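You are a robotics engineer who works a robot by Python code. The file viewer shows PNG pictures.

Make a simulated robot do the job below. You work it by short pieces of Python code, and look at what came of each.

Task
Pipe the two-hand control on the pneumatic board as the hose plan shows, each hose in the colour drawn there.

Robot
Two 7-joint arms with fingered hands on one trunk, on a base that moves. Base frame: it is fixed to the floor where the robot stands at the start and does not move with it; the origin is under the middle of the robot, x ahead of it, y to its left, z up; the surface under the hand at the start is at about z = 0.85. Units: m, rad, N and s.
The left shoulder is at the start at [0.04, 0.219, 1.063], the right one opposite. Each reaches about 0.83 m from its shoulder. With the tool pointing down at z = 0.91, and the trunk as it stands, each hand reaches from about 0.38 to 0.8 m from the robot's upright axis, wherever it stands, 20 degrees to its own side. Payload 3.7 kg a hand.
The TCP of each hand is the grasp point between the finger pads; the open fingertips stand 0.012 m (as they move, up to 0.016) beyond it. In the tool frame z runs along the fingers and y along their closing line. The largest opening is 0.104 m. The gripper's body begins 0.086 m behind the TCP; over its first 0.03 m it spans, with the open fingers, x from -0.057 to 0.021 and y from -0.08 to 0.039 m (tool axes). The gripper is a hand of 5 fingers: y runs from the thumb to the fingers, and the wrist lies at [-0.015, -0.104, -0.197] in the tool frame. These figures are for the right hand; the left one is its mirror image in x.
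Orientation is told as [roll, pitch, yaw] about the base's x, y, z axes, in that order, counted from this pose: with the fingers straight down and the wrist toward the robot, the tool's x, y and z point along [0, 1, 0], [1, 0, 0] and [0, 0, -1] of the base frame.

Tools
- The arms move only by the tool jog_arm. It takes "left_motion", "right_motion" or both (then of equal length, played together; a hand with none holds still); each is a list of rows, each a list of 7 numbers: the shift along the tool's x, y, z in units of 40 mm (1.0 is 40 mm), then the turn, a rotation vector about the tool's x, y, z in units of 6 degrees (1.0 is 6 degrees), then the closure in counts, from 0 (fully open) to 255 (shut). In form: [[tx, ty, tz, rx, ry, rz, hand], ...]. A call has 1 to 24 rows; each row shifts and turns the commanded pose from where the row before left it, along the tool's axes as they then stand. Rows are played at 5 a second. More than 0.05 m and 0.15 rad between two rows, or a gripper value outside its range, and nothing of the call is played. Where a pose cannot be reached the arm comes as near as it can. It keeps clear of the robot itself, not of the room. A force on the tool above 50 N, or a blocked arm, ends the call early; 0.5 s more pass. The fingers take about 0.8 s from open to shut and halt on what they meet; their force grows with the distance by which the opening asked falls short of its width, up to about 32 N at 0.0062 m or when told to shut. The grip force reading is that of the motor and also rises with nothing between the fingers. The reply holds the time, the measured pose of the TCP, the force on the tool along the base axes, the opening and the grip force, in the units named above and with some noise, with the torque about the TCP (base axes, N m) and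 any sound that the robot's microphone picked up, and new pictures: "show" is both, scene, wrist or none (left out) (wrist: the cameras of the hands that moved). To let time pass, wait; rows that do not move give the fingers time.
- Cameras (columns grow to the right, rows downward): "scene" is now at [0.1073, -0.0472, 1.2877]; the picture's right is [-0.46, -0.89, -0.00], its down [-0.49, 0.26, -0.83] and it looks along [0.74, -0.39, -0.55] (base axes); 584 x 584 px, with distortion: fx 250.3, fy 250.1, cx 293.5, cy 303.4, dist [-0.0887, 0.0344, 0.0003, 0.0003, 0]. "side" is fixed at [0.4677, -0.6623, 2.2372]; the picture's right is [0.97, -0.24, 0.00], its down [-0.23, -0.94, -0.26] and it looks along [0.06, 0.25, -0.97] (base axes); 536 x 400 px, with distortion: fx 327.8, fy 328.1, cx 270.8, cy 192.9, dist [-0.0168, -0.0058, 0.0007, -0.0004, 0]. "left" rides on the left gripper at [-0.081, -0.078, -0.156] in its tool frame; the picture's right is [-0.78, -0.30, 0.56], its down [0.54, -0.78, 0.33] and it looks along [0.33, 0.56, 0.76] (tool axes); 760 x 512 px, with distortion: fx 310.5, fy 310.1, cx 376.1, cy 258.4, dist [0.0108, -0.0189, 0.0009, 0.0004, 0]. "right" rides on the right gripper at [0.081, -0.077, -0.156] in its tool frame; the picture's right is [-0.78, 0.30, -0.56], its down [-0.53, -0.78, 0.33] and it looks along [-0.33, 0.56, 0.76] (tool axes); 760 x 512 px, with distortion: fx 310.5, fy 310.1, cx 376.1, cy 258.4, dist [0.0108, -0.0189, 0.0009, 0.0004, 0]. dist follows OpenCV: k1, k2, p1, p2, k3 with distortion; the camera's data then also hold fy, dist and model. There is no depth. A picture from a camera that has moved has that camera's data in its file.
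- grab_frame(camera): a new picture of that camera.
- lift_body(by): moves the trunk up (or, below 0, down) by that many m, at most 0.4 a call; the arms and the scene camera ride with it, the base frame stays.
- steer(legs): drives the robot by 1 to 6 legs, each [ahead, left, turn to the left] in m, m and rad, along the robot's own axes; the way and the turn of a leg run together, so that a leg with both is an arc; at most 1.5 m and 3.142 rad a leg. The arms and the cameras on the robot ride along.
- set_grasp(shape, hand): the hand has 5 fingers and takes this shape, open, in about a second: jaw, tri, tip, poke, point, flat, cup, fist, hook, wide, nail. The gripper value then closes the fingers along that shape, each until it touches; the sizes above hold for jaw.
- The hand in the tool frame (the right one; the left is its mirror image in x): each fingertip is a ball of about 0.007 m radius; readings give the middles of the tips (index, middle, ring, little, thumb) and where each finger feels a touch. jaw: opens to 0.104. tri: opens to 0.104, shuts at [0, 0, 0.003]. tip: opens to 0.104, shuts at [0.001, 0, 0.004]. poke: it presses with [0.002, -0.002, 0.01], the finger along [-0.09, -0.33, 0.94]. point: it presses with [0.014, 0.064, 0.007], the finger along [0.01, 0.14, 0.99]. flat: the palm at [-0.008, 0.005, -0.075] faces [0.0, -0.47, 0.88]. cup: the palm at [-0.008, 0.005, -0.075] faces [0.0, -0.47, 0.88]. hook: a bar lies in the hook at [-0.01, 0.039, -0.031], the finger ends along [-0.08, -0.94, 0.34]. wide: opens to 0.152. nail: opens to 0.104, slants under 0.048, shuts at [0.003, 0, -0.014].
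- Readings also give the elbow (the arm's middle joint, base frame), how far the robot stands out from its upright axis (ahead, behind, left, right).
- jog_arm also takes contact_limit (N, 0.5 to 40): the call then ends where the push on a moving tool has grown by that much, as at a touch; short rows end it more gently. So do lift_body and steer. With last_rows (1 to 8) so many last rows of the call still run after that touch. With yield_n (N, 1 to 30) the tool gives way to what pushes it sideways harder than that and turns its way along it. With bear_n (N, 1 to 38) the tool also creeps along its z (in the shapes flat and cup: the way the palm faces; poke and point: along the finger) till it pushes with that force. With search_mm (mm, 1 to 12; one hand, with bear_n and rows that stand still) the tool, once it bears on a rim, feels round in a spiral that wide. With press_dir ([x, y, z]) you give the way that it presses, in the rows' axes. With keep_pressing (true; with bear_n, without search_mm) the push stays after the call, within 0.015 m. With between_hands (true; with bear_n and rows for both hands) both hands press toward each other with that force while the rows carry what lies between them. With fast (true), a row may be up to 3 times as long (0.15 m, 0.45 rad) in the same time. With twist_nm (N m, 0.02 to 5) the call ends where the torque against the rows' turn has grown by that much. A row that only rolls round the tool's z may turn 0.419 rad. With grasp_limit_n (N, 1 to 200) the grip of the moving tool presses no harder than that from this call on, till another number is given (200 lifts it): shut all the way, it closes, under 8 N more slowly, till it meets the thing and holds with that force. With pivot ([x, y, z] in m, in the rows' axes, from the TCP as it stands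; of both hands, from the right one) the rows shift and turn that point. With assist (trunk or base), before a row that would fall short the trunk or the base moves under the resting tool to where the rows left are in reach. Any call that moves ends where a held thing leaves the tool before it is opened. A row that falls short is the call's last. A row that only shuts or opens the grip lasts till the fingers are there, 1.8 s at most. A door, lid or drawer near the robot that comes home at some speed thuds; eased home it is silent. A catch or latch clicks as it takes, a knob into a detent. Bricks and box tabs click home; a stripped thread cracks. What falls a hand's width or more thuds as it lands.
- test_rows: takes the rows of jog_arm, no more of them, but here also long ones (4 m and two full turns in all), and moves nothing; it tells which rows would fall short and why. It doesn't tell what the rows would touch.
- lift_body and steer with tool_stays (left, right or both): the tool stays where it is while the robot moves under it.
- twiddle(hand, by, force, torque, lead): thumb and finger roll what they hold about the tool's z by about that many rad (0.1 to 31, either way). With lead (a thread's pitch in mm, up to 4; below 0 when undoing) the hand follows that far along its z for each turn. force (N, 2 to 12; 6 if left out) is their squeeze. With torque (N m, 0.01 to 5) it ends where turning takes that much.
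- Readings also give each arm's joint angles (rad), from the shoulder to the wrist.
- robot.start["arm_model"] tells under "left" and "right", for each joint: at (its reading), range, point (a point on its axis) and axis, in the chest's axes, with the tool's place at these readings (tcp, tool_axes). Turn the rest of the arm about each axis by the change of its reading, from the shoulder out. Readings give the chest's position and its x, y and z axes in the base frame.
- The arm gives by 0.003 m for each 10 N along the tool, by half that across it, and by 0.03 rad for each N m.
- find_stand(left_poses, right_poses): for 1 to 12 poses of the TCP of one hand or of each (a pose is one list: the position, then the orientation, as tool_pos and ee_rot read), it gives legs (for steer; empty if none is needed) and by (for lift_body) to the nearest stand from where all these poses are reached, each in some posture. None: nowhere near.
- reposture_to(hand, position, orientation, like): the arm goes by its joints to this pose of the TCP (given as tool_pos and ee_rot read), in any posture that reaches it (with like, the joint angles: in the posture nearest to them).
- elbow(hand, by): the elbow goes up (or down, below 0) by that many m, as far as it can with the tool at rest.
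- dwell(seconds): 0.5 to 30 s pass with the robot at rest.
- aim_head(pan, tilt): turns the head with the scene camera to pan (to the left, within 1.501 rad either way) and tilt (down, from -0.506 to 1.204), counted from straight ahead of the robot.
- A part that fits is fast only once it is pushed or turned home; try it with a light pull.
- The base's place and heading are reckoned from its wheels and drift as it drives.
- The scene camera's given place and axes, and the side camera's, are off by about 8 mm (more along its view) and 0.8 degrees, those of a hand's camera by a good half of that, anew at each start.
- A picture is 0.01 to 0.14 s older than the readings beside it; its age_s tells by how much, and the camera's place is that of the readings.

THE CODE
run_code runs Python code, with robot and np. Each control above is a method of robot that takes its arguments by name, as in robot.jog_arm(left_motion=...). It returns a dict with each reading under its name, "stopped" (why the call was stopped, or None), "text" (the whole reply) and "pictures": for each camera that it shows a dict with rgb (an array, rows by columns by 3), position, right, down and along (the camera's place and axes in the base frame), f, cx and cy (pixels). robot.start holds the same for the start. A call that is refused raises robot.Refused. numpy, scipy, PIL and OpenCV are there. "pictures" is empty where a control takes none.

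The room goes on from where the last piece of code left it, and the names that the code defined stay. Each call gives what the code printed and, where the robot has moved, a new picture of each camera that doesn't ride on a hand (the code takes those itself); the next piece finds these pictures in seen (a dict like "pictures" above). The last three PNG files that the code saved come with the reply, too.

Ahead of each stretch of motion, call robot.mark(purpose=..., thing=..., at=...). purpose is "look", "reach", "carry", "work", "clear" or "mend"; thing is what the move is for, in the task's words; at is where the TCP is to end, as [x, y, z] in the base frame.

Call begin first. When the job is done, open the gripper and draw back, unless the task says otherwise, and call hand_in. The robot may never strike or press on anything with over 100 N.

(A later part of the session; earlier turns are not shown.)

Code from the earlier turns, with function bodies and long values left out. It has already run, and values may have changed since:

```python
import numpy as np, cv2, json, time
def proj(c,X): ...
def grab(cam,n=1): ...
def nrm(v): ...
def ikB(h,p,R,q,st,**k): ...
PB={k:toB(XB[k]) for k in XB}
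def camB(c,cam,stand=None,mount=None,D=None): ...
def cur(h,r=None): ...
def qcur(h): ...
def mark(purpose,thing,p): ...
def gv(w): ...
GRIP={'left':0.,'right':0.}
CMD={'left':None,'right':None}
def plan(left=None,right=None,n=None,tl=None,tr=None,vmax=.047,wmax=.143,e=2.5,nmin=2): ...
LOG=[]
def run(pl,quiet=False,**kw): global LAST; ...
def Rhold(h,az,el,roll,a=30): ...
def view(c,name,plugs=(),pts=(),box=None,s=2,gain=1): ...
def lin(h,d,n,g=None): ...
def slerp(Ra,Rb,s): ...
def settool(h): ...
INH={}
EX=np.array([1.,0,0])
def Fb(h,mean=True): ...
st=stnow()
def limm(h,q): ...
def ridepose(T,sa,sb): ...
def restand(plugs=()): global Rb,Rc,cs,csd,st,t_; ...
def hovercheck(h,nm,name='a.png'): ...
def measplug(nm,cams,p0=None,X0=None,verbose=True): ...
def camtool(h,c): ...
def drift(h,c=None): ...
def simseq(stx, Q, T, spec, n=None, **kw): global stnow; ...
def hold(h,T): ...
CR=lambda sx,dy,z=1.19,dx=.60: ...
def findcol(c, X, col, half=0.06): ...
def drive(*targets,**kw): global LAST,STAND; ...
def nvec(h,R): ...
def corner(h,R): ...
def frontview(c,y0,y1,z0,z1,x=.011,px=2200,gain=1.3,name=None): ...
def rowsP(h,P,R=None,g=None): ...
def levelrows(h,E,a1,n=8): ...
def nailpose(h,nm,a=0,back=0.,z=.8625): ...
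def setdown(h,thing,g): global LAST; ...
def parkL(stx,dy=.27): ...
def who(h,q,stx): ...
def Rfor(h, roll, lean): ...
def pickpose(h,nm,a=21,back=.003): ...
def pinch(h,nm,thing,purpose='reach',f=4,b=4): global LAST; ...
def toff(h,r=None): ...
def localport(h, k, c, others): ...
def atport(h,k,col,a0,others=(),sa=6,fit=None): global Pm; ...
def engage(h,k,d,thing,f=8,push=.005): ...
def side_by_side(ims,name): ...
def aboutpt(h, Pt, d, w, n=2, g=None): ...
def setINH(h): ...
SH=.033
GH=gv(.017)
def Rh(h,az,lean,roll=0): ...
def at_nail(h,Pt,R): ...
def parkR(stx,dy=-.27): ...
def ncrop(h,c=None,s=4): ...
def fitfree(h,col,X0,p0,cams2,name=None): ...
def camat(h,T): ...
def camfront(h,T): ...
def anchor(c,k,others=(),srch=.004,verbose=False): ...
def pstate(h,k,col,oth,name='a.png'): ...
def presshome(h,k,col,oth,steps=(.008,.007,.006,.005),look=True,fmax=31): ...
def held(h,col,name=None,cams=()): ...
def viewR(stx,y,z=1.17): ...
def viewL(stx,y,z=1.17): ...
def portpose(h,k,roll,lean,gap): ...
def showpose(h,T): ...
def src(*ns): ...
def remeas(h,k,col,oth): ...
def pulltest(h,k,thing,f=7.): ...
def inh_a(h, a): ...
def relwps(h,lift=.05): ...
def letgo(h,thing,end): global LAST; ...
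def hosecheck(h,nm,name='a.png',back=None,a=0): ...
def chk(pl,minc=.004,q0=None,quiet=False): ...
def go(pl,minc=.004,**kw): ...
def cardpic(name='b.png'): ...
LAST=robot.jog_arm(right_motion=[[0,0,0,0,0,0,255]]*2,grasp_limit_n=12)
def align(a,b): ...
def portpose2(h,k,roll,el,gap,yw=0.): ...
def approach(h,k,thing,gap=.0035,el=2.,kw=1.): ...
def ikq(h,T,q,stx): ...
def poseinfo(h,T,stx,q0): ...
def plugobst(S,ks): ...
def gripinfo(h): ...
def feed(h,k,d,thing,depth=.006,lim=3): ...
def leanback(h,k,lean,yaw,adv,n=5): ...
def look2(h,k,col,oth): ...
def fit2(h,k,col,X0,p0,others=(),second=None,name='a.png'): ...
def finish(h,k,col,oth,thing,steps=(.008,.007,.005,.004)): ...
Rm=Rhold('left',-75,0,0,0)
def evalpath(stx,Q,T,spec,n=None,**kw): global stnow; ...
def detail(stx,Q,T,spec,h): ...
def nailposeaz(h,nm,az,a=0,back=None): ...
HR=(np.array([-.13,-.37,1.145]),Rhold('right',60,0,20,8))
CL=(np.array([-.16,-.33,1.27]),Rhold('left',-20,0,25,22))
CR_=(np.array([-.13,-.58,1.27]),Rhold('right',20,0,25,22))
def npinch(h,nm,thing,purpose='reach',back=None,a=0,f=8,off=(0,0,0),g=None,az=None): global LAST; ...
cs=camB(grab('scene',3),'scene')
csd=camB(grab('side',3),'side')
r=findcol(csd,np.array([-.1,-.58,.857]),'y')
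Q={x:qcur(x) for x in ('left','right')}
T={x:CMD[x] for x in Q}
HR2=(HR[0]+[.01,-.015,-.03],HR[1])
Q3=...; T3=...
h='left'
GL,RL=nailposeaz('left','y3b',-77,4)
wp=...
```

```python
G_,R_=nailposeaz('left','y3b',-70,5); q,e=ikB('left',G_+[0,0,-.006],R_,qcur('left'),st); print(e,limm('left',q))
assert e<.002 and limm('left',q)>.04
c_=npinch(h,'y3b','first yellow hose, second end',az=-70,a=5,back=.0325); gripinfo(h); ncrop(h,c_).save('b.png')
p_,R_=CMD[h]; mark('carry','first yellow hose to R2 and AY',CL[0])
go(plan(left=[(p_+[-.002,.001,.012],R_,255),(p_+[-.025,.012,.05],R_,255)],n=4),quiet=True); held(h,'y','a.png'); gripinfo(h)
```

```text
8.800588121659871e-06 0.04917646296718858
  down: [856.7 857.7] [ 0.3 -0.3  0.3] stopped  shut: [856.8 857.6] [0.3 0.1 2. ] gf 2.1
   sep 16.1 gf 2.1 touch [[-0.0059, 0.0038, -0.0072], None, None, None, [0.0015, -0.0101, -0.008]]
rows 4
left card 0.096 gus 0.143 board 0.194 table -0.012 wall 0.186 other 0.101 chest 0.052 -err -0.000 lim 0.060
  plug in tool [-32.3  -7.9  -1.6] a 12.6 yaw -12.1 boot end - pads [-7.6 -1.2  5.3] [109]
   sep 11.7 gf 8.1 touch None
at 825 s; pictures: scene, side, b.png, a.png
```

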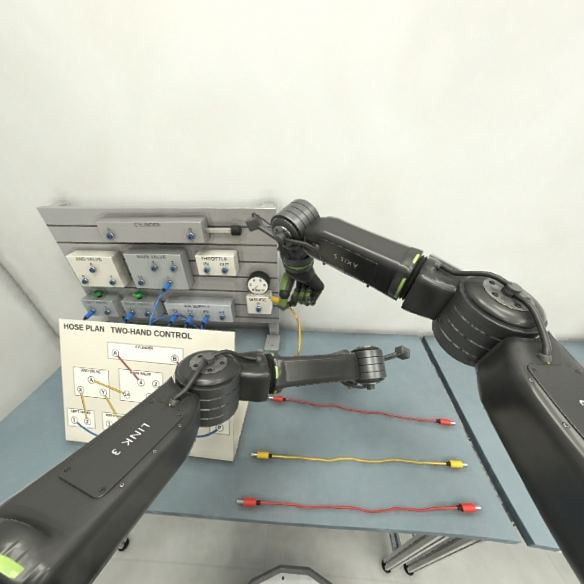

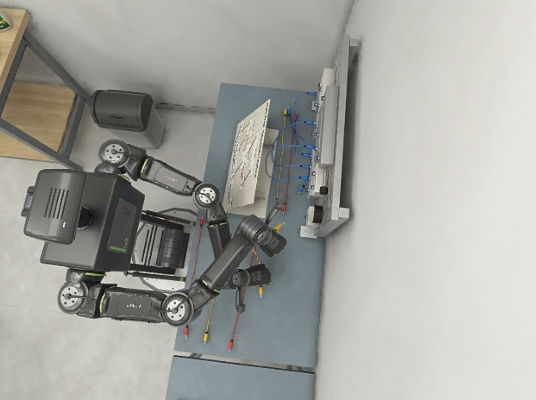

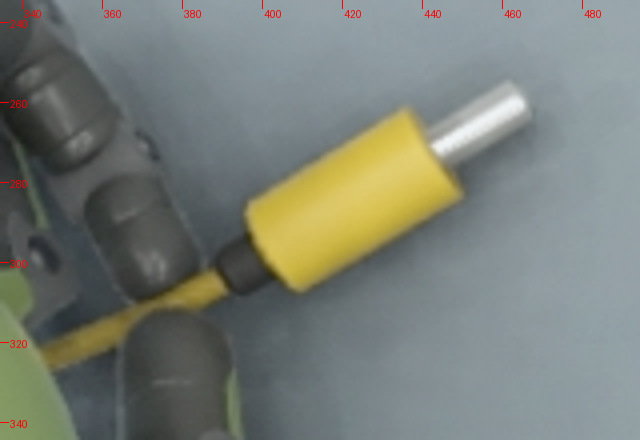

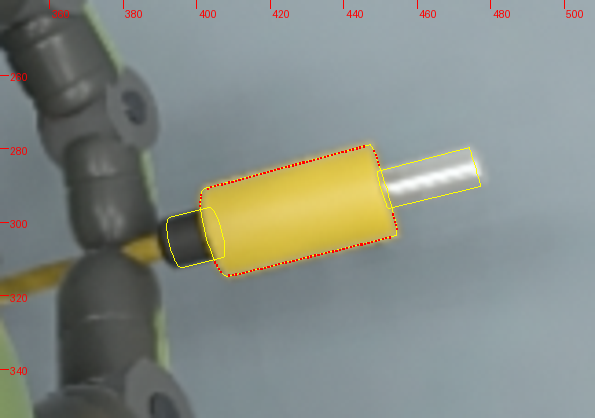

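```python
def npinch(h,nm,thing,purpose='reach',back=None,a=0,f=8,off=(0,0,0),g=None,az=None):
    global LAST
    G,R=nailpose(h,nm,a=a,back=SH if back is None else back) if az is None else nailposeaz(h,nm,az,a,back)
    G=G+np.array(off); mark(purpose,thing,G+[0,0,-.003]); g=GRIP[h] if g is None else g
    pl=plan(**{h:[(G+[0,0,.006],R,g),(G+[0,0,-.009],R,g)]},n=7,e=.5,**{'t'+h[0]:[.43,1]})
    LAST=robot.jog_arm(**{h+'_motion':pl[h]['rows'].tolist()},contact_limit=3); LOG.append(LAST); GRIP[h]=g
    tz=lambda:((cur(h)[0]+np.array(LAST[h+'_fingertips'])[[0,4]]@R.T)[:,2]*1000).round(1); s='  down: %s %s %s'%(tz(),Fb(h),'stopped' if LAST['stopped'] else 'NO STOP')
    if tz().min()>863: print(s); CMD[h]=None; raise RuntimeError('stopped high')
    LAST=robot.jog_arm(**{h+'_motion':[[0,0,0,0,0,0,g]]*2+[[0,0,0,0,0,0,255]]*3},grasp_limit_n=f,bear_n=3,press_dir=(R.T@[0,0,-1]).tolist()); GRIP[h]=255; LOG.append(LAST)
    c_=settool(h); print(s,' shut:',tz(),Fb(h),'gf',LAST[h+'_gripper_force']); return c_
RL=CMD['left'][1]; pR=CMD['right'][0]
pl=plan(left=[(np.array([-.22,-.47,.98]),RL,255),(np.array([-.28,-.37,1.06]),Rm,255),(np.array([-.26,-.33,1.16]),slerp(Rm,CL[1],.4),255),CL+(255,)],
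   right=[(pR+[.005,0,.04],HR[1],255),(HR[0]+[.02,-.05,.06],slerp(HR[1],CR_[1],.2),255),(np.array([-.11,-.52,1.24]),slerp(HR[1],CR_[1],.6),255),CR_+(255,)])
print('hand gap',np.linalg.norm(pl['left']['P']-pl['right']['P'],axis=1).round(2)); go(pl)
held('left','y','a.png'); gripinfo('left'); held('right','y','b.png'); gripinfo('right')
```

```text
hand gap [0.27 0.27 0.26 0.25 0.25 0.24 0.24 0.24 0.24 0.25 0.25 0.25 0.25 0.25 0.25 0.25 0.25 0.25 0.25 0.25 0.25]
rows 20
left card 0.054 gus 0.136 board 0.148 table 0.037 wall 0.216 other 0.079 chest 0.075 -err -0.000 lim 0.021
right card 0.101 gus 0.206 board 0.097 table 0.254 wall 0.174 other 0.079 chest 0.094 -err -0.000 lim 0.127
  ! left joints allow a turn about the tool's z of: [2.094, -1.222]
  ! right joints allow a turn about the tool's z of: [0.873, -1.92]
l p [-157.2 -327.3 1268.1] F [-0.9  0.1 -0.4] T [ 0.03  0.   -0.01] w 0.0000 gf 8 q [ 2.08  0.47 -1.53  1.45 -1.53  1.79 -0.76] sw 95 dev [ 2.8  2.7 -1.9] 0.2deg
r p [-130.4 -579.  1272.2] F [ 0.4  0.7 -0.6] T [0.05 0.01 0.02] w 0.0001 gf 8 q [ 2.01  0.53 -1.46  1.35 -1.62  1.81 -0.93] sw 88 dev [-0.4  1.   2.2] 0.3deg
  plug in tool [-33.5 -10.6  -6.6] a 14.5 yaw -11.5 boot end - pads [-8.9 -4.  -0.4] [111]
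   sep 11.7 gf 8.5 touch None
  plug in tool [33.9  6.4 -8.4] a 4.9 yaw 13.1 boot end - pads [11.5  2.   1.8] [100]
   sep 13.8 gf 7.9 touch None
at 829 s; pictures: scene, side, a.png, b.png
```

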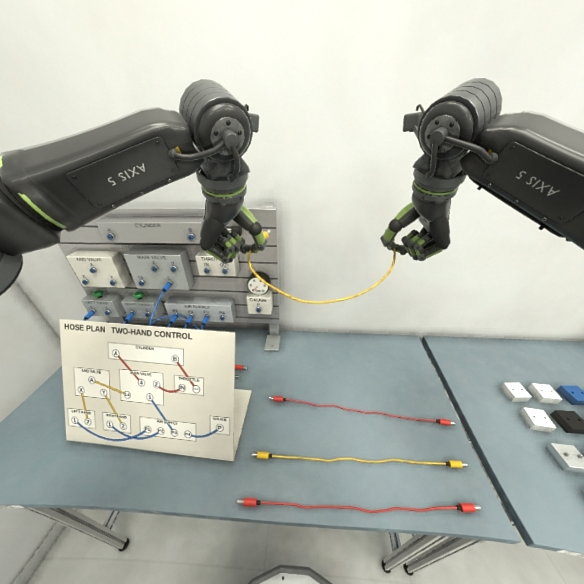

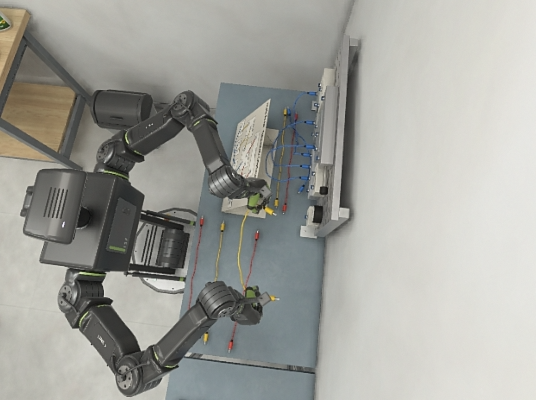

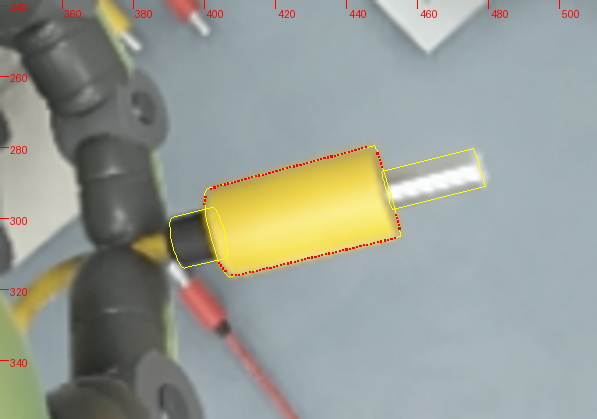

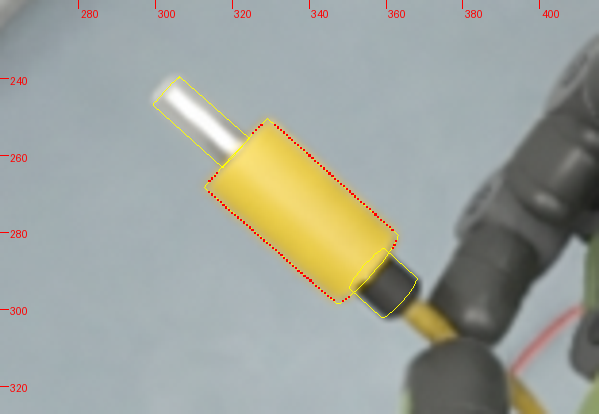

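```python
Q={x:qcur(x) for x in ('left','right')}; T={x:CMD[x] for x in Q}
for sy in (.05,.09):
    stx=(-.69,sy,0.,st[3]); T1={x:ridepose(T[x],st,stx) for x in T}; print('---',sy)
    Tp=portpose2('right','R2',36,7,.02); showpose('right',Tp)
    TV=(np.array([-.105,.285,1.10]),Rhold('left',-25,0,25,18)); cv_=camat('left',TV); print(proj(cv_,PB['R2']),cv_['position'])
    Q2,T2=simseq(stx,Q,T1,dict(right=[(np.array([-.09,.03,1.14]),slerp(T1['right'][1],Tp[1],.6),255),(Tp[0]+[-.003,0,.04],Tp[1],255),Tp+(255,)],left=[(np.array([-.11,.26,1.2]),slerp(T1['left'][1],TV[1],.5),255),TV+(255,)]))
    Tq=portpose2('left','AY',32,4,.02); showpose('left',Tq)
    Q3,T3=simseq(stx,Q2,T2,dict(right=[(Tp[0]+[0,-.01,.06],Tp[1],GH),(np.array([-.1,-.03,1.16]),Tp[1],GH),viewR(stx,-.14,1.24)+(GH,)]))
    Q4,T4=simseq(stx,Q3,T3,dict(left=[Tq+(255,)]))
```

```text
--- 0.05
   camera [-0.051  0.054  1.153] at engagement x -0.026 plug dir [ 0.993 -0.     0.122]
[[664.074 379.064]] [-0.078  0.276  1.287]
rows 11
left card 0.143 gus 0.232 board 0.068 table 0.233 wall 0.083 other 0.153 chest 0.146 -err -0.000 lim 0.225
right card 0.003 gus 0.039 board 0.039 table 0.095 wall 0.146 other 0.153 chest 0.114 -err -0.000 lim 0.216
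    {'l': ([1.78, 0.77, -1.65, 1.49, -1.72, 1.47, -1.12], 93), 'r': ([1.48, 0.14, -1.66, 1.12, -1.89, 1.26, -0.66], 92)}
   camera [-0.036  0.168  1.258] at engagement x -0.010 plug dir [0.998 0.    0.07 ]
rows 11
right card 0.005 gus 0.042 board 0.039 table 0.105 wall 0.146 other 0.170 chest 0.115 -err -0.000 lim 0.317
    {'r': ([1.94, 0.65, -1.47, 1.36, -1.64, 1.69, -1.2], 85)}
rows 7
left card 0.040 gus 0.138 board 0.021 table 0.208 wall 0.088 other 0.199 chest 0.132 -err -0.000 lim 0.404
    {'l': ([1.72, 0.29, -1.64, 1.13, -1.63, 1.6, -0.43], 95)}
--- 0.09
   camera [-0.051  0.054  1.153] at engagement x -0.026 plug dir [ 0.993 -0.     0.122]
[[664.074 379.064]] [-0.078  0.276  1.287]
rows 10
left card 0.143 gus 0.232 board 0.068 table 0.233 wall 0.063 other 0.156 chest 0.146 -err -0.000 lim 0.228
right card 0.003 gus 0.039 board 0.039 table 0.095 wall 0.146 other 0.156 chest 0.127 -err -0.000 lim 0.219
    {'l': ([1.78, 0.69, -1.66, 1.49, -1.72, 1.48, -1.04], 94), 'r': ([1.48, 0.26, -1.65, 1.21, -1.9, 1.26, -0.68], 92)}
   camera [-0.036  0.168  1.258] at engagement x -0.010 plug dir [0.998 0.    0.07 ]
rows 11
right card 0.005 gus 0.042 board 0.039 table 0.105 wall 0.146 other 0.171 chest 0.128 -err -0.000 lim 0.321
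    {'r': ([1.93, 0.72, -1.47, 1.35, -1.65, 1.69, -1.28], 83)}
rows 7
left card 0.040 gus 0.138 board 0.021 table 0.208 wall 0.069 other 0.199 chest 0.120 -err -0.000 lim 0.399
    {'l': ([1.71, 0.18, -1.64, 1.05, -1.62, 1.61, -0.4], 96)}
at 829 s; pictures: none, as the robot has not moved
```

```python
mark('carry','first yellow hose to R2 and AY',portpose2('right','R2',25,3,.02)[0]); drive((-.69,.06,0.)); restand(); settool('left'); settool('right')
held('left','y'); gripinfo('left'); held('right','y'); gripinfo('right')
def scanroll(h,k,rolls,els,gap=.0):
    for ro in rolls:
        for el in els:
            Tp=portpose2(h,k,ro,el,gap); q,S,d=poseinfo(h,Tp,st,[1.45,.2,-1.55,1.1,-1.95,1.5,-.6]); print(ro,el,'cam',(camfront(h,Tp)+[.003,0,0]).round(3),'card %.3f err %.3f lim %.2f'%(d['card'],d['err'],d['lim']))
scanroll('right','R2',(16,22,30,38),(2,6))
```

```text
stand [-0.686  0.058  0.004  1.236] None []
  stand fit n 25 shift [ 0.5 -0.8  3. ] rms 0.16
  st [-0.685  0.055  0.007  1.236]
  plug in tool [-32.3  -9.   -2.9] a 8.0 yaw -14.0 boot end - pads [-7.4 -1.5  5.6] [114]
   sep 11.7 gf 7.5 touch None
  plug in tool [33.9  6.8 -8. ] a 4.4 yaw 12.9 boot end - pads [11.4  2.6  2.4] [101]
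   sep 13.8 gf 7.9 touch None
16 2 cam [-0.011  0.115  1.15 ] card 0.029 err 0.000 lim 0.22
16 6 cam [-0.023  0.115  1.149] card 0.017 err 0.000 lim 0.27
22 2 cam [-0.011  0.097  1.154] card 0.031 err 0.000 lim 0.31
22 6 cam [-0.023  0.097  1.152] card 0.021 err 0.000 lim 0.36
30 2 cam [-0.011  0.073  1.156] card 0.030 err 0.000 lim 0.41
30 6 cam [-0.024  0.073  1.155] card 0.021 err 0.000 lim 0.46
38 2 cam [-0.011  0.048  1.155] card 0.025 err 0.000 lim 0.50
38 6 cam [-0.023  0.048  1.153] card 0.016 err 0.000 lim 0.54
at 861 s; pictures: scene, side
```

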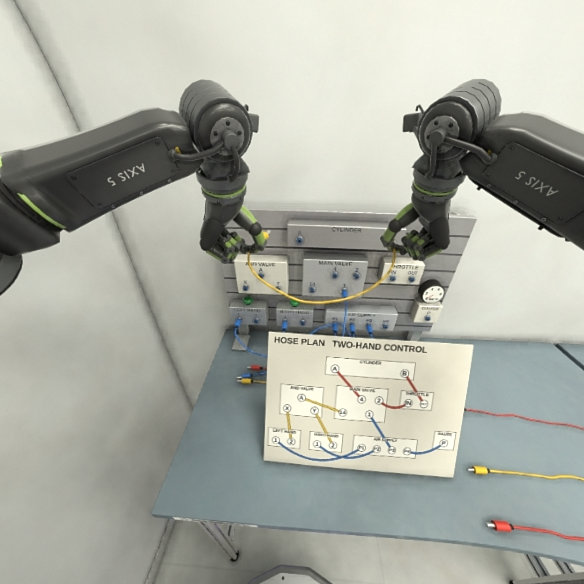

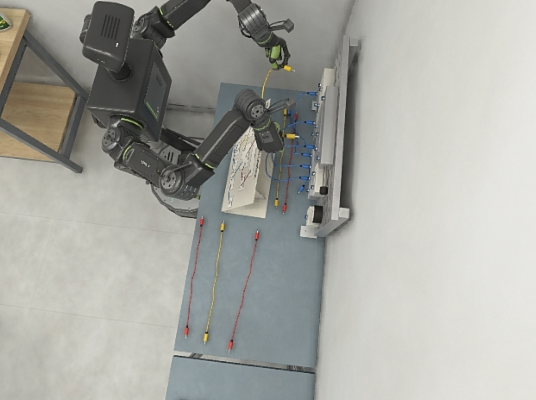

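```python
h='right'; k='R2'; oth=('L2','AY'); Tp=portpose2(h,k,23,4,.018); showpose(h,Tp); mark('carry','first yellow hose plug to R2',Tp[0])
TV=(np.array([-.105,.285,1.10]),Rhold('left',-25,0,25,18))
pl=plan(right=[(np.array([-.085,.04,1.2]),slerp(CMD['right'][1],Tp[1],.6),255),(Tp[0]+[0,0,.07],Tp[1],255),Tp+(255,)],left=[(np.array([-.11,.27,1.23]),slerp(CMD['left'][1],TV[1],.6),255),(np.array([-.105,.285,1.14]),TV[1],255),TV+(255,)])
print('hand gap',np.linalg.norm(pl['left']['P']-pl['right']['P'],axis=1).round(2)); go(pl)
view(camB(grab('left',2),'left'),'b.png',s=1.3,gain=1.4); d=remeas(h,k,'y',oth); print(INH[h])
```

```text
camera [-0.038  0.094  1.154] at engagement x -0.015 plug dir [ 0.998 -0.     0.07 ]
hand gap [0.25 0.25 0.24 0.23 0.23 0.23 0.23 0.23 0.23 0.24 0.24 0.25 0.25]
rows 12
left card 0.144 gus 0.232 board 0.068 table 0.233 wall 0.078 other 0.118 chest 0.146 -err -0.000 lim 0.225
right card 0.015 gus 0.043 board 0.026 table 0.100 wall 0.133 other 0.118 chest 0.099 -err -0.000 lim 0.195
  ! left joints allow a turn about the tool's z of: [1.571, -1.222]
  ! right joints allow a turn about the tool's z of: [0.524, -3.142]
l p [-105.5  284.9 1100. ] F [ 0.2  0.2 -0.2] T [-0.02 -0.01 -0.01] w 0.0000 gf 8 q [ 1.77  0.76 -1.62  1.5  -1.73  1.49 -1.1 ] sw 92 dev [-0.5 -0.1  0. ] 0.3deg
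r p [-76.8  74.4 966.9] F [-0.1  0.6 -0.6] T [-0.01 -0.01  0.01] w 0.0001 gf 8 q [ 1.54  0.   -1.73  0.96 -1.86  1.46 -0.72] sw 97 dev [-0.9  0.7  0.5] 0.3deg
   2-view: tip->port [16.7 -5.5  1.2] dir [0.999 0.034 0.013] edges [101, 63] tips-plug [-35.8  -3.2  -1.1]
(array([ 0.037,  0.006, -0.007]), array([0.966, 0.215, 0.142]))
at 865 s; pictures: scene, side, b.png, a.png
```

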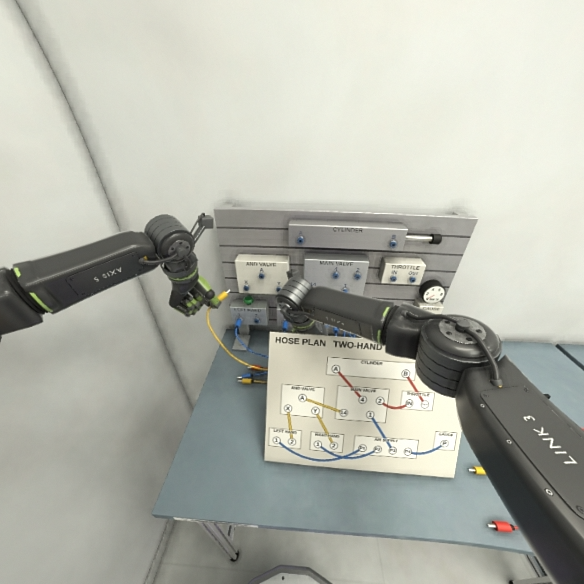

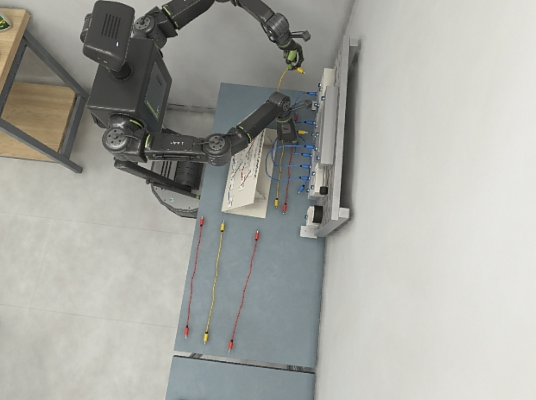

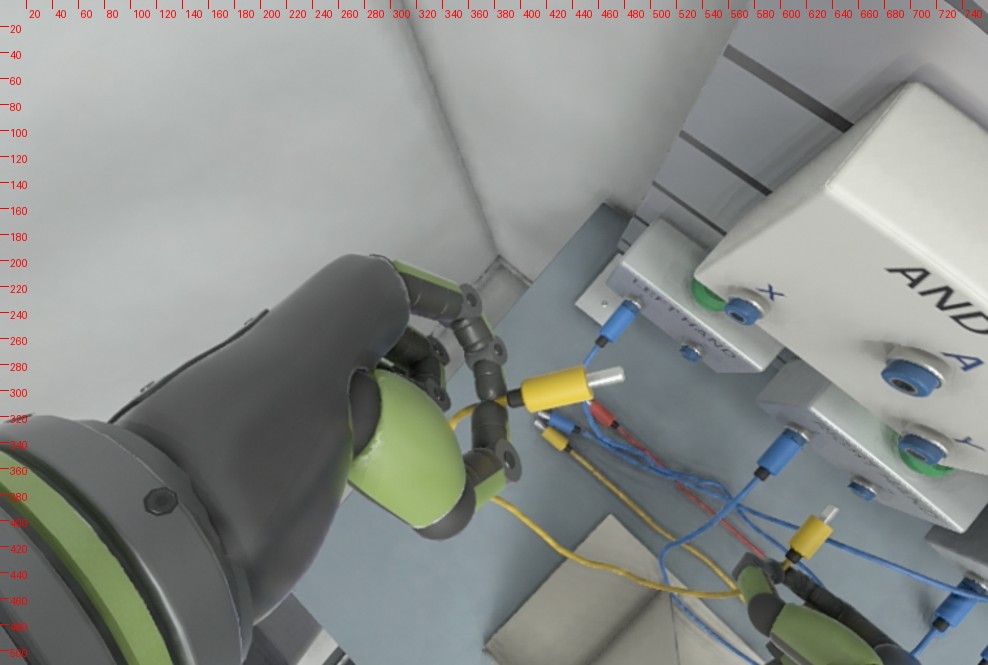

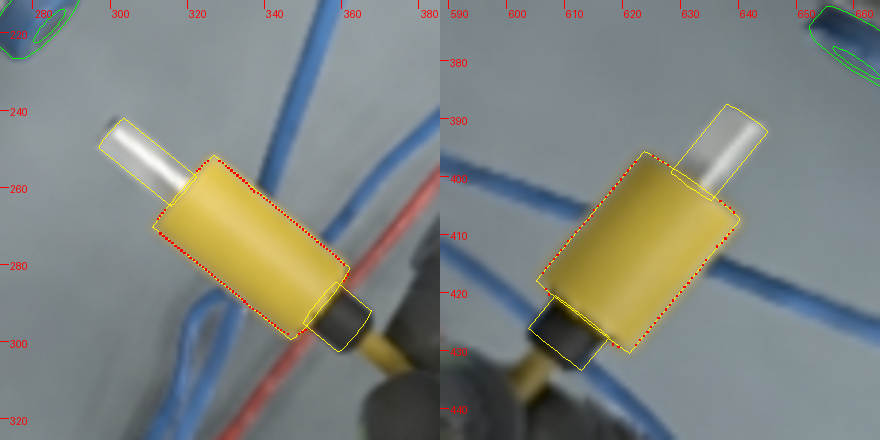

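```python
approach(h,k,'first yellow hose plug to R2',el=2.5); d=remeas(h,k,'y',oth); print(Fb(h),camfront(h,CMD[h]))
```

```text
camera [-0.032  0.092  1.154] at engagement x -0.023 plug dir [0.999 0.    0.044]
rows 3
right card 0.015 gus 0.045 board 0.020 table 0.100 wall 0.127 other 0.127 chest 0.097 -err -0.000 lim 0.387
   2-view: tip->port [ 1.9  0.3 -0.4] dir [0.999 0.003 0.046] edges [101, 62] tips-plug [-34.5  -3.   -1.8]
[-0.8 -0.7  0.5] [-0.029  0.091  1.155]
at 866 s; pictures: scene, side, a.png
```

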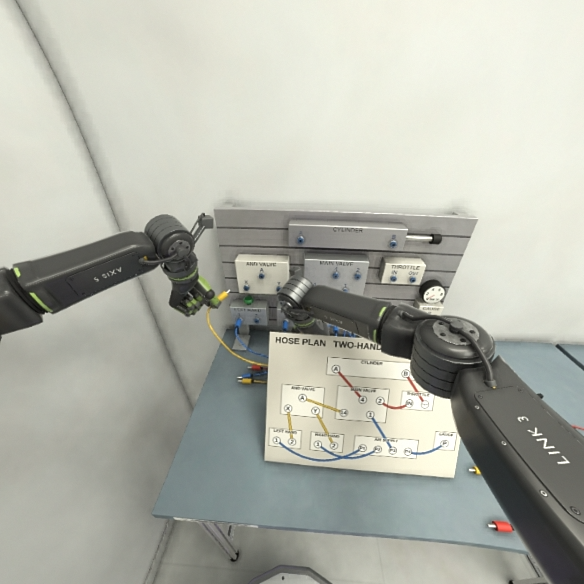

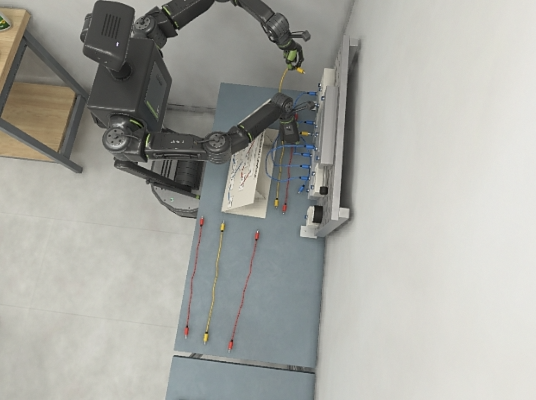

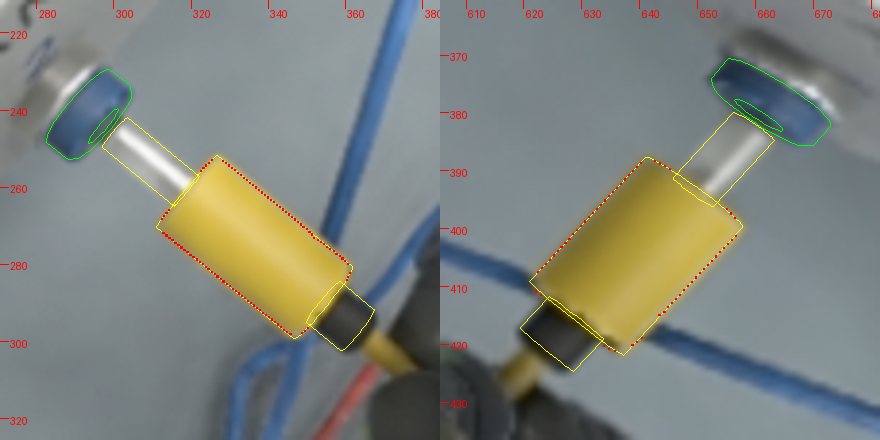

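```python
feed(h,k,d,'first yellow hose plug into R2'); print(Fb(h)); d=remeas(h,k,'y',oth)
for le,yw in ((5,12),(7,14),(4,8)):
    pl=leanback(h,k,le,yw,.006); print(le,yw,camfront(h,(pl[h]['P'][-1],pl[h]['R'][-1]))); chk(pl)
```

```text
STOPPED stopped in row 7 (right hand): the force on the tool changed by as much as was asked; the commanded pose now lies on the row's line, as far along as the tool got
  ! right joints allow a turn about the tool's z of: [0.349, -2.967]
  ! stopped in row 7 (right hand): the force on the tool changed by as much as was asked; the commanded pose now lies on the row's line, as far along as the tool got
r p [-56.   72.9 967.3] F [-2.5  0.6  0.4] T [-0.03 -0.05 -0.02] w 0.0001 gf 8 q [ 1.51 -0.04 -1.69  0.83 -1.91  1.45 -0.76] sw 95 dev [-3.   1.2  0.9] 0.4deg
[-2.5  0.6  0.4]
   2-view: tip->port [-2.8 -0.2  0. ] dir [ 1.    -0.005  0.008] edges [101, 64] tips-plug [-32.5  -1.7  -2.3]
5 12 [-0.013  0.086  1.156]
rows 5
right card 0.027 gus 0.063 board -0.000 table 0.101 wall 0.107 other 0.105 chest 0.083 -err -0.000 lim 0.252
7 14 [-0.015  0.084  1.156]
rows 5
right card 0.026 gus 0.060 board 0.003 table 0.101 wall 0.110 other 0.103 chest 0.082 -err -0.000 lim 0.250
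4 8 [-0.015  0.088  1.156]
rows 5
right card 0.026 gus 0.063 board 0.003 table 0.101 wall 0.110 other 0.111 chest 0.087 -err -0.000 lim 0.290
at 868 s; pictures: scene, side, a.png
```

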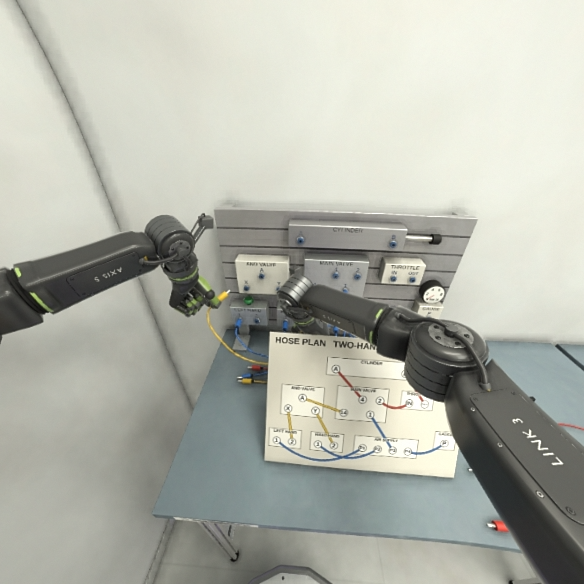

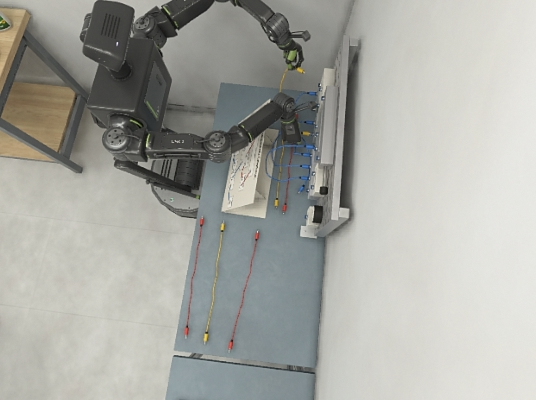

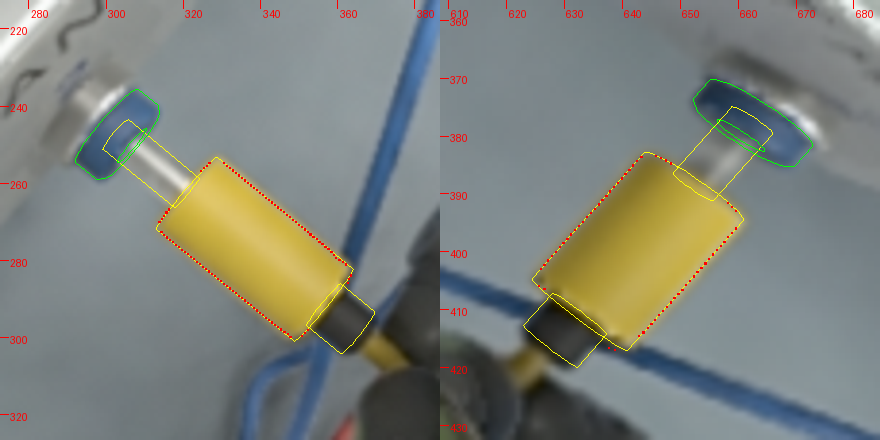

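```python
mark('work','first yellow hose plug into R2',CMD[h][0]+EX*.02)
pl=leanback(h,k,10,12,.007); print(camfront(h,(pl[h]['P'][-1],pl[h]['R'][-1]))); go(pl,quiet=True,grasp_limit_n=24); d=look2(h,k,'y',oth); gripinfo('left')
```

```text
[-0.025  0.085  1.157]
rows 5
right card 0.017 gus 0.057 board 0.010 table 0.100 wall 0.117 other 0.105 chest 0.087 -err -0.000 lim 0.295
   2-view: tip->port [-3.5 -0.3 -0. ] dir [ 0.988 -0.042 -0.151] edges [107, 69] tips-plug [-27.6  -1.9  -6.5]
   (array([-4.2,  0. , -1.2]), array([-0.02 , -0.126, -0.021]))
   sep 8.6 gf 24.7 touch None
   sep 11.7 gf 9.1 touch None
at 869 s; pictures: scene, side, a.png
```

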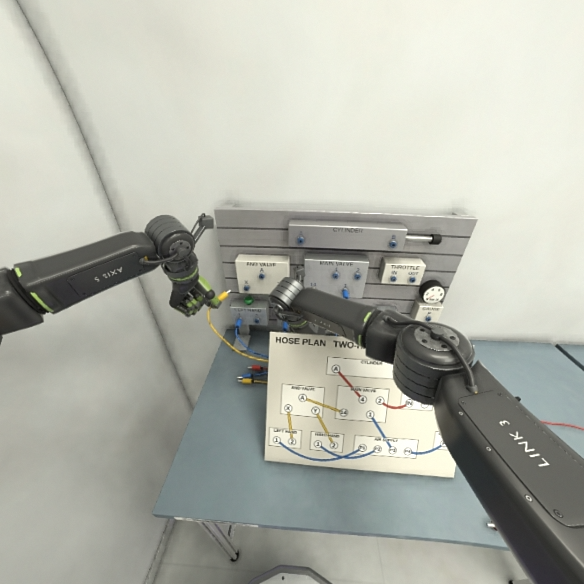

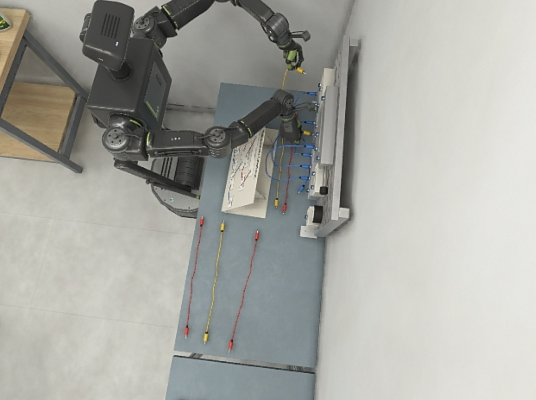

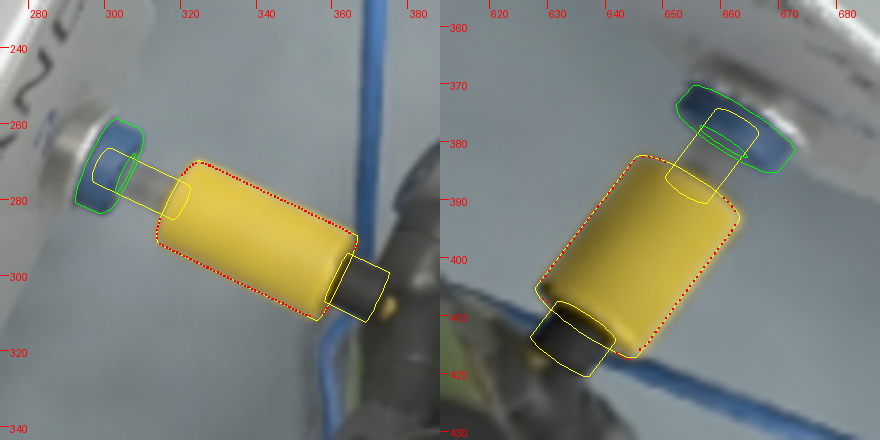

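```python
mark('work','first yellow hose plug into R2, straighten',CMD[h][0]-EX*.0045)
run(lin(h,[-.0045,-.0005,-.001],2),quiet=True); d=look2(h,k,'y',oth)
```

```text
2-view: tip->port [-3.4 -0.2  0. ] dir [ 0.995 -0.014 -0.102] edges [105, 68] tips-plug [-30.6  -1.7  -4.4]
   (array([-1.8,  0.5, -0.5]), array([ 0.   , -0.047, -0.015]))
   sep 9.2 gf 24.0 touch None
at 870 s; pictures: scene, side, a.png
```

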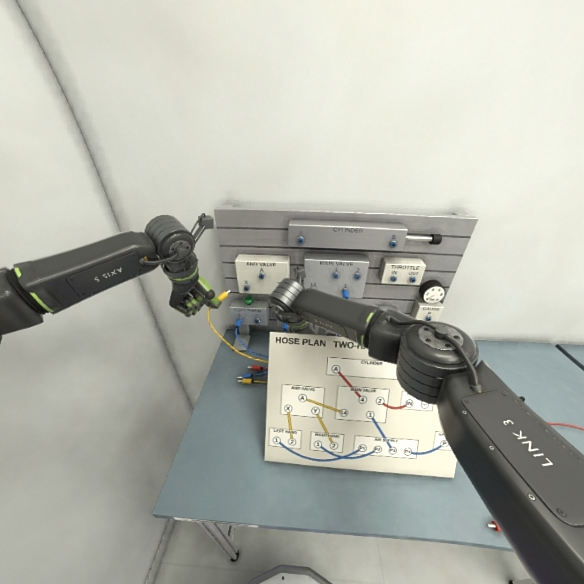

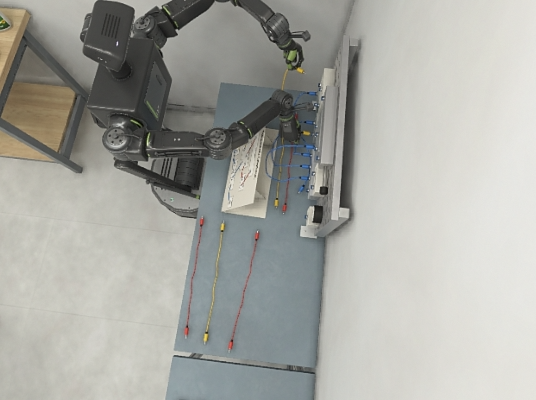

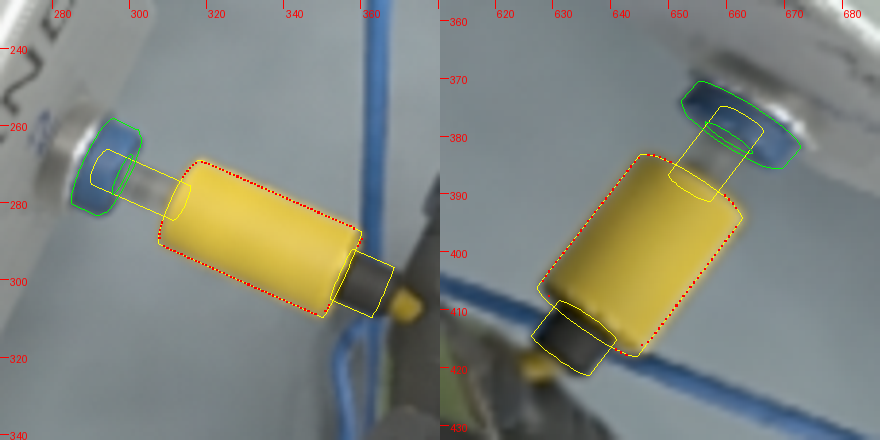

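```python
run(lin(h,[-.0028,0,-.002],2),quiet=True); d=look2(h,k,'y',oth)
```

```text
2-view: tip->port [-3.3 -0.3  0.3] dir [ 0.999  0.015 -0.047] edges [103, 65] tips-plug [-31.9  -2.6  -6.1]
   (array([-1.1,  0.1, -0.7]), array([ 0.018, -0.065,  0.009]))
   sep 9.2 gf 23.4 touch None
at 871 s; pictures: scene, side, a.png
```

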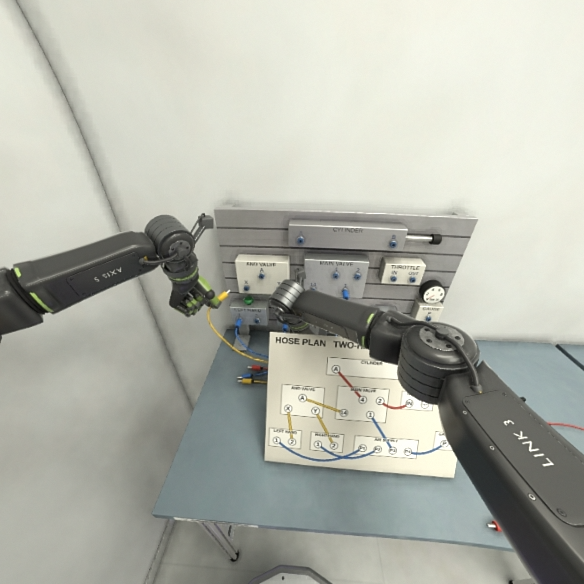

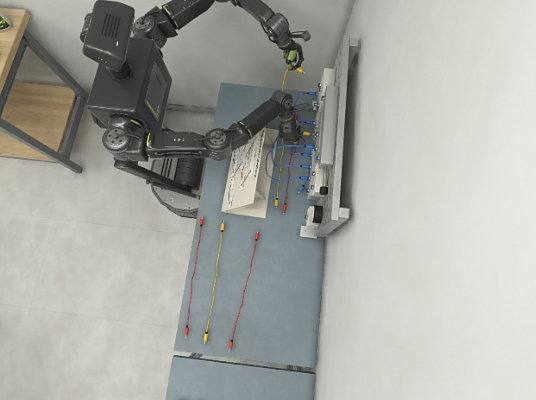

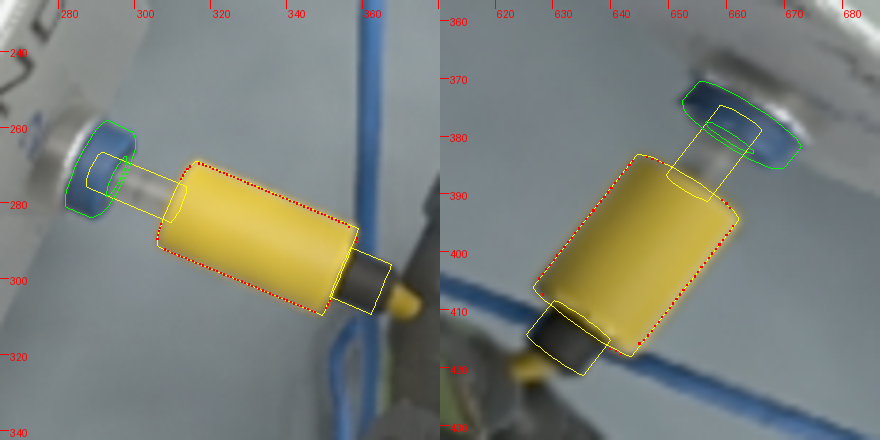

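```python
p_,R_=CMD[h]; mark('work','first yellow hose plug into R2, centre the grip',p_+[0,.001,.0035])
run(rowsP(h,[p_,p_,p_+[0,.0007,.0018],p_+[0,.0013,.0035]]),quiet=True,grasp_limit_n=2); d=look2(h,k,'y',oth)
```

```text
2-view: tip->port [-3.  -0.2  0.3] dir [ 0.999 -0.011 -0.031] edges [101, 66] tips-plug [-32.3  -0.7  -4.3]
   (array([-0.3, -0.4, -0.9]), array([ 0.008, -0.038, -0.016]))
   sep 12.1 gf 2.0 touch None
at 873 s; pictures: scene, side, a.png
```

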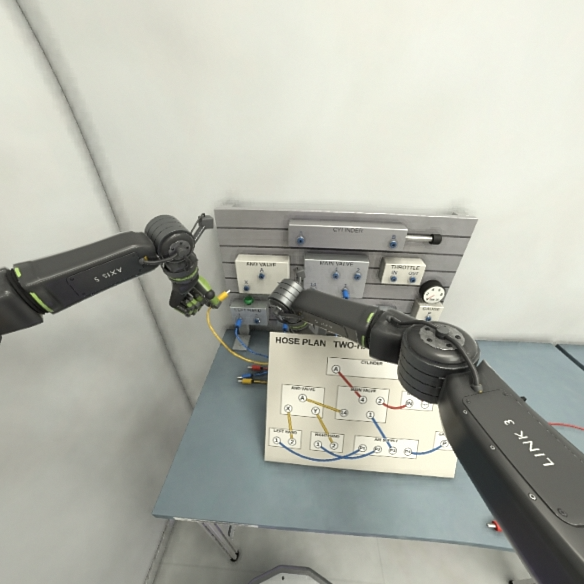

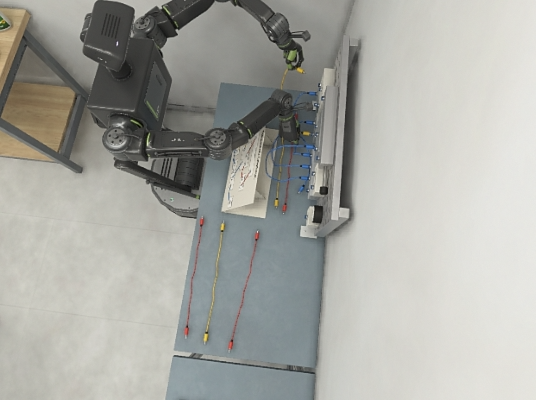

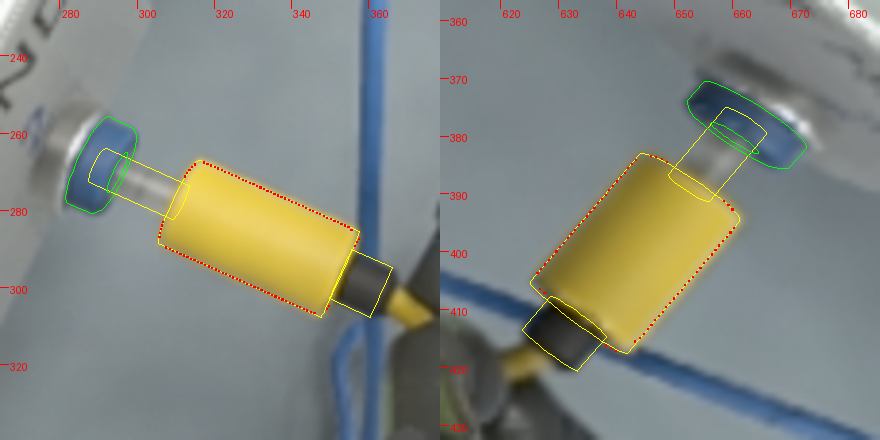

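```python
p_,R_=CMD[h]; mark('work','first yellow hose plug into R2',p_+[.004,0,.002])
run(rowsP(h,[p_+[.0008,0,.0013],p_+[.002,0,.002],p_+[.004,0,.002]]),quiet=True); d=look2(h,k,'y',oth)
```

```text
2-view: tip->port [-3.2 -0.3  0.1] dir [ 0.995 -0.011 -0.095] edges [103, 67] tips-plug [-31.    0.6  -4.5]
   (array([-3.5,  1.2, -0.2]), array([ 0.001, -0.014, -0.041]))
   sep 12.1 gf 2.2 touch None
at 874 s; pictures: scene, side, a.png
```

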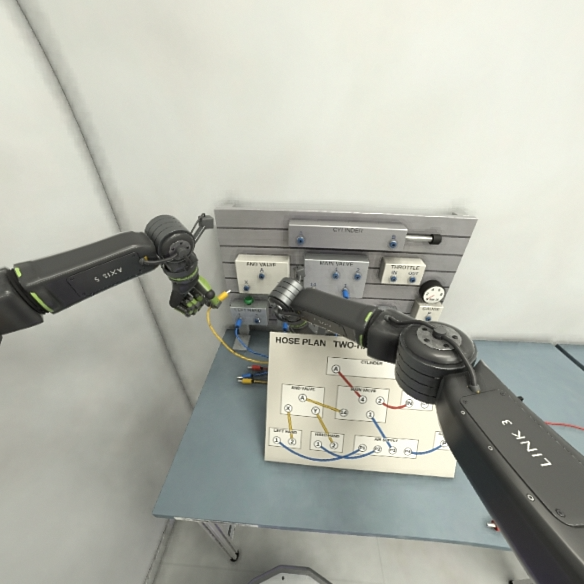

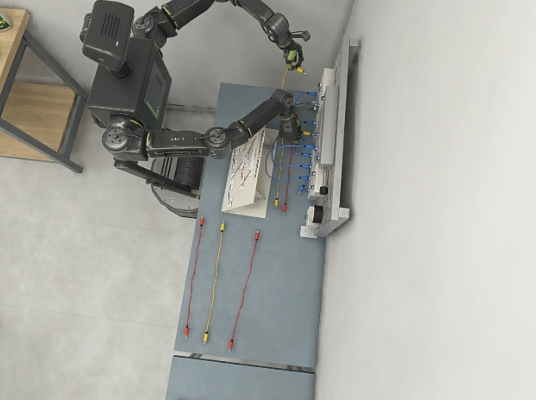

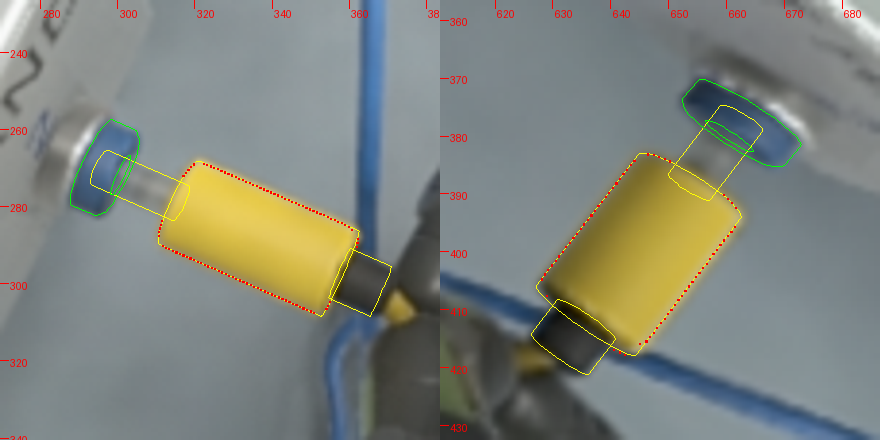

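```python
p_,R_=CMD[h]; mark('work','first yellow hose plug into R2',p_+[.002,0,-.0045])
run(rowsP(h,[p_+[0,0,-.0015],p_+[.0005,0,-.003],p_+[.0015,0,-.0045]]),quiet=True,grasp_limit_n=5); d=look2(h,k,'y',oth)
```

```text
2-view: tip->port [-3.6 -0.3 -0.2] dir [ 1.    -0.021  0.   ] edges [103, 65] tips-plug [-28.3   0.9  -7.7]
   (array([-4.1,  1.3, -0.6]), array([ 0.008, -0.039, -0.089]))
   sep 12.1 gf 4.8 touch None
at 875 s; pictures: scene, side, a.png
```

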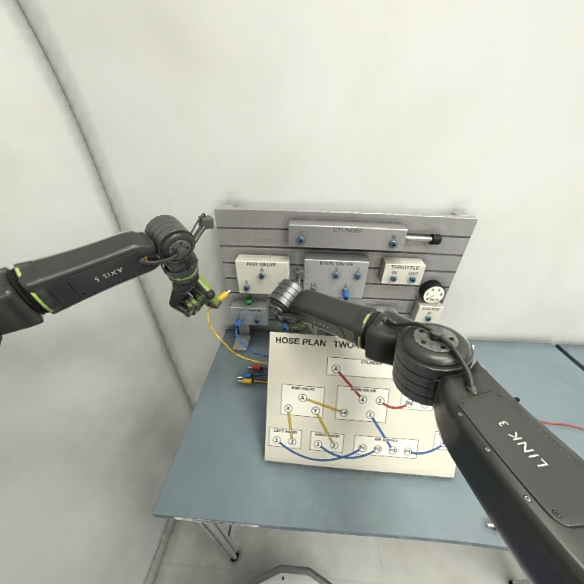

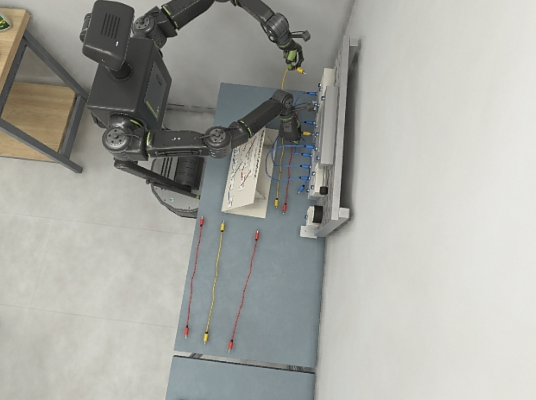

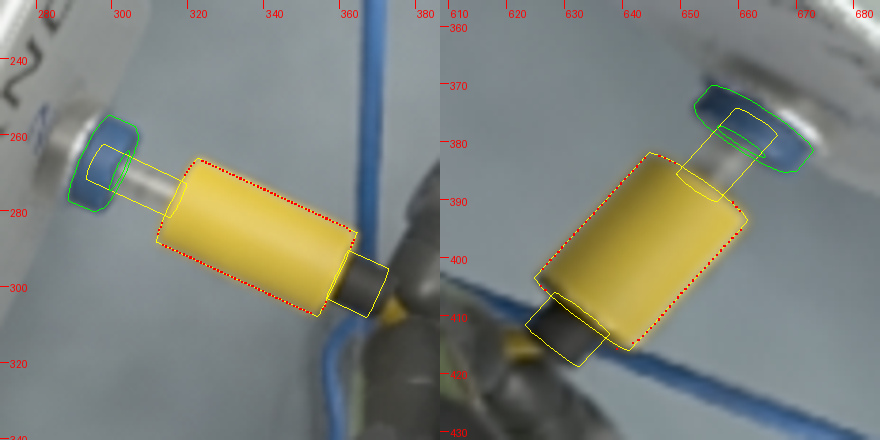

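```python
p_,R_=CMD[h]; g=gv(.0035); mark('work','first yellow hose plug into R2, centre the grip',p_+[-.004,-.001,.006])
run(rowsP(h,[p_+[-.002,0,.0005],p_+[-.004,-.0005,.002],p_+[-.004,-.001,.004],p_+[-.004,-.001,.006]],g=[255,g,g,g]),quiet=True); GRIP[h]=g; d=look2(h,k,'y',oth)
view(camB(grab('right',3),'right'),'b.png',box=(270,240,430,360),s=5,gain=1.5)
```

```text
2-view: tip->port [-3.7 -0.1  0.6] dir [0.998 0.043 0.045] edges [98, 66] tips-plug [-30.6  -1.2  -1.9]
   (array([0.7, 0.1, 1. ]), array([ 0.023,  0.049, -0.027]))
   sep 20.0 gf 0.1 touch None
at 877 s; pictures: scene, side, a.png, b.png
```

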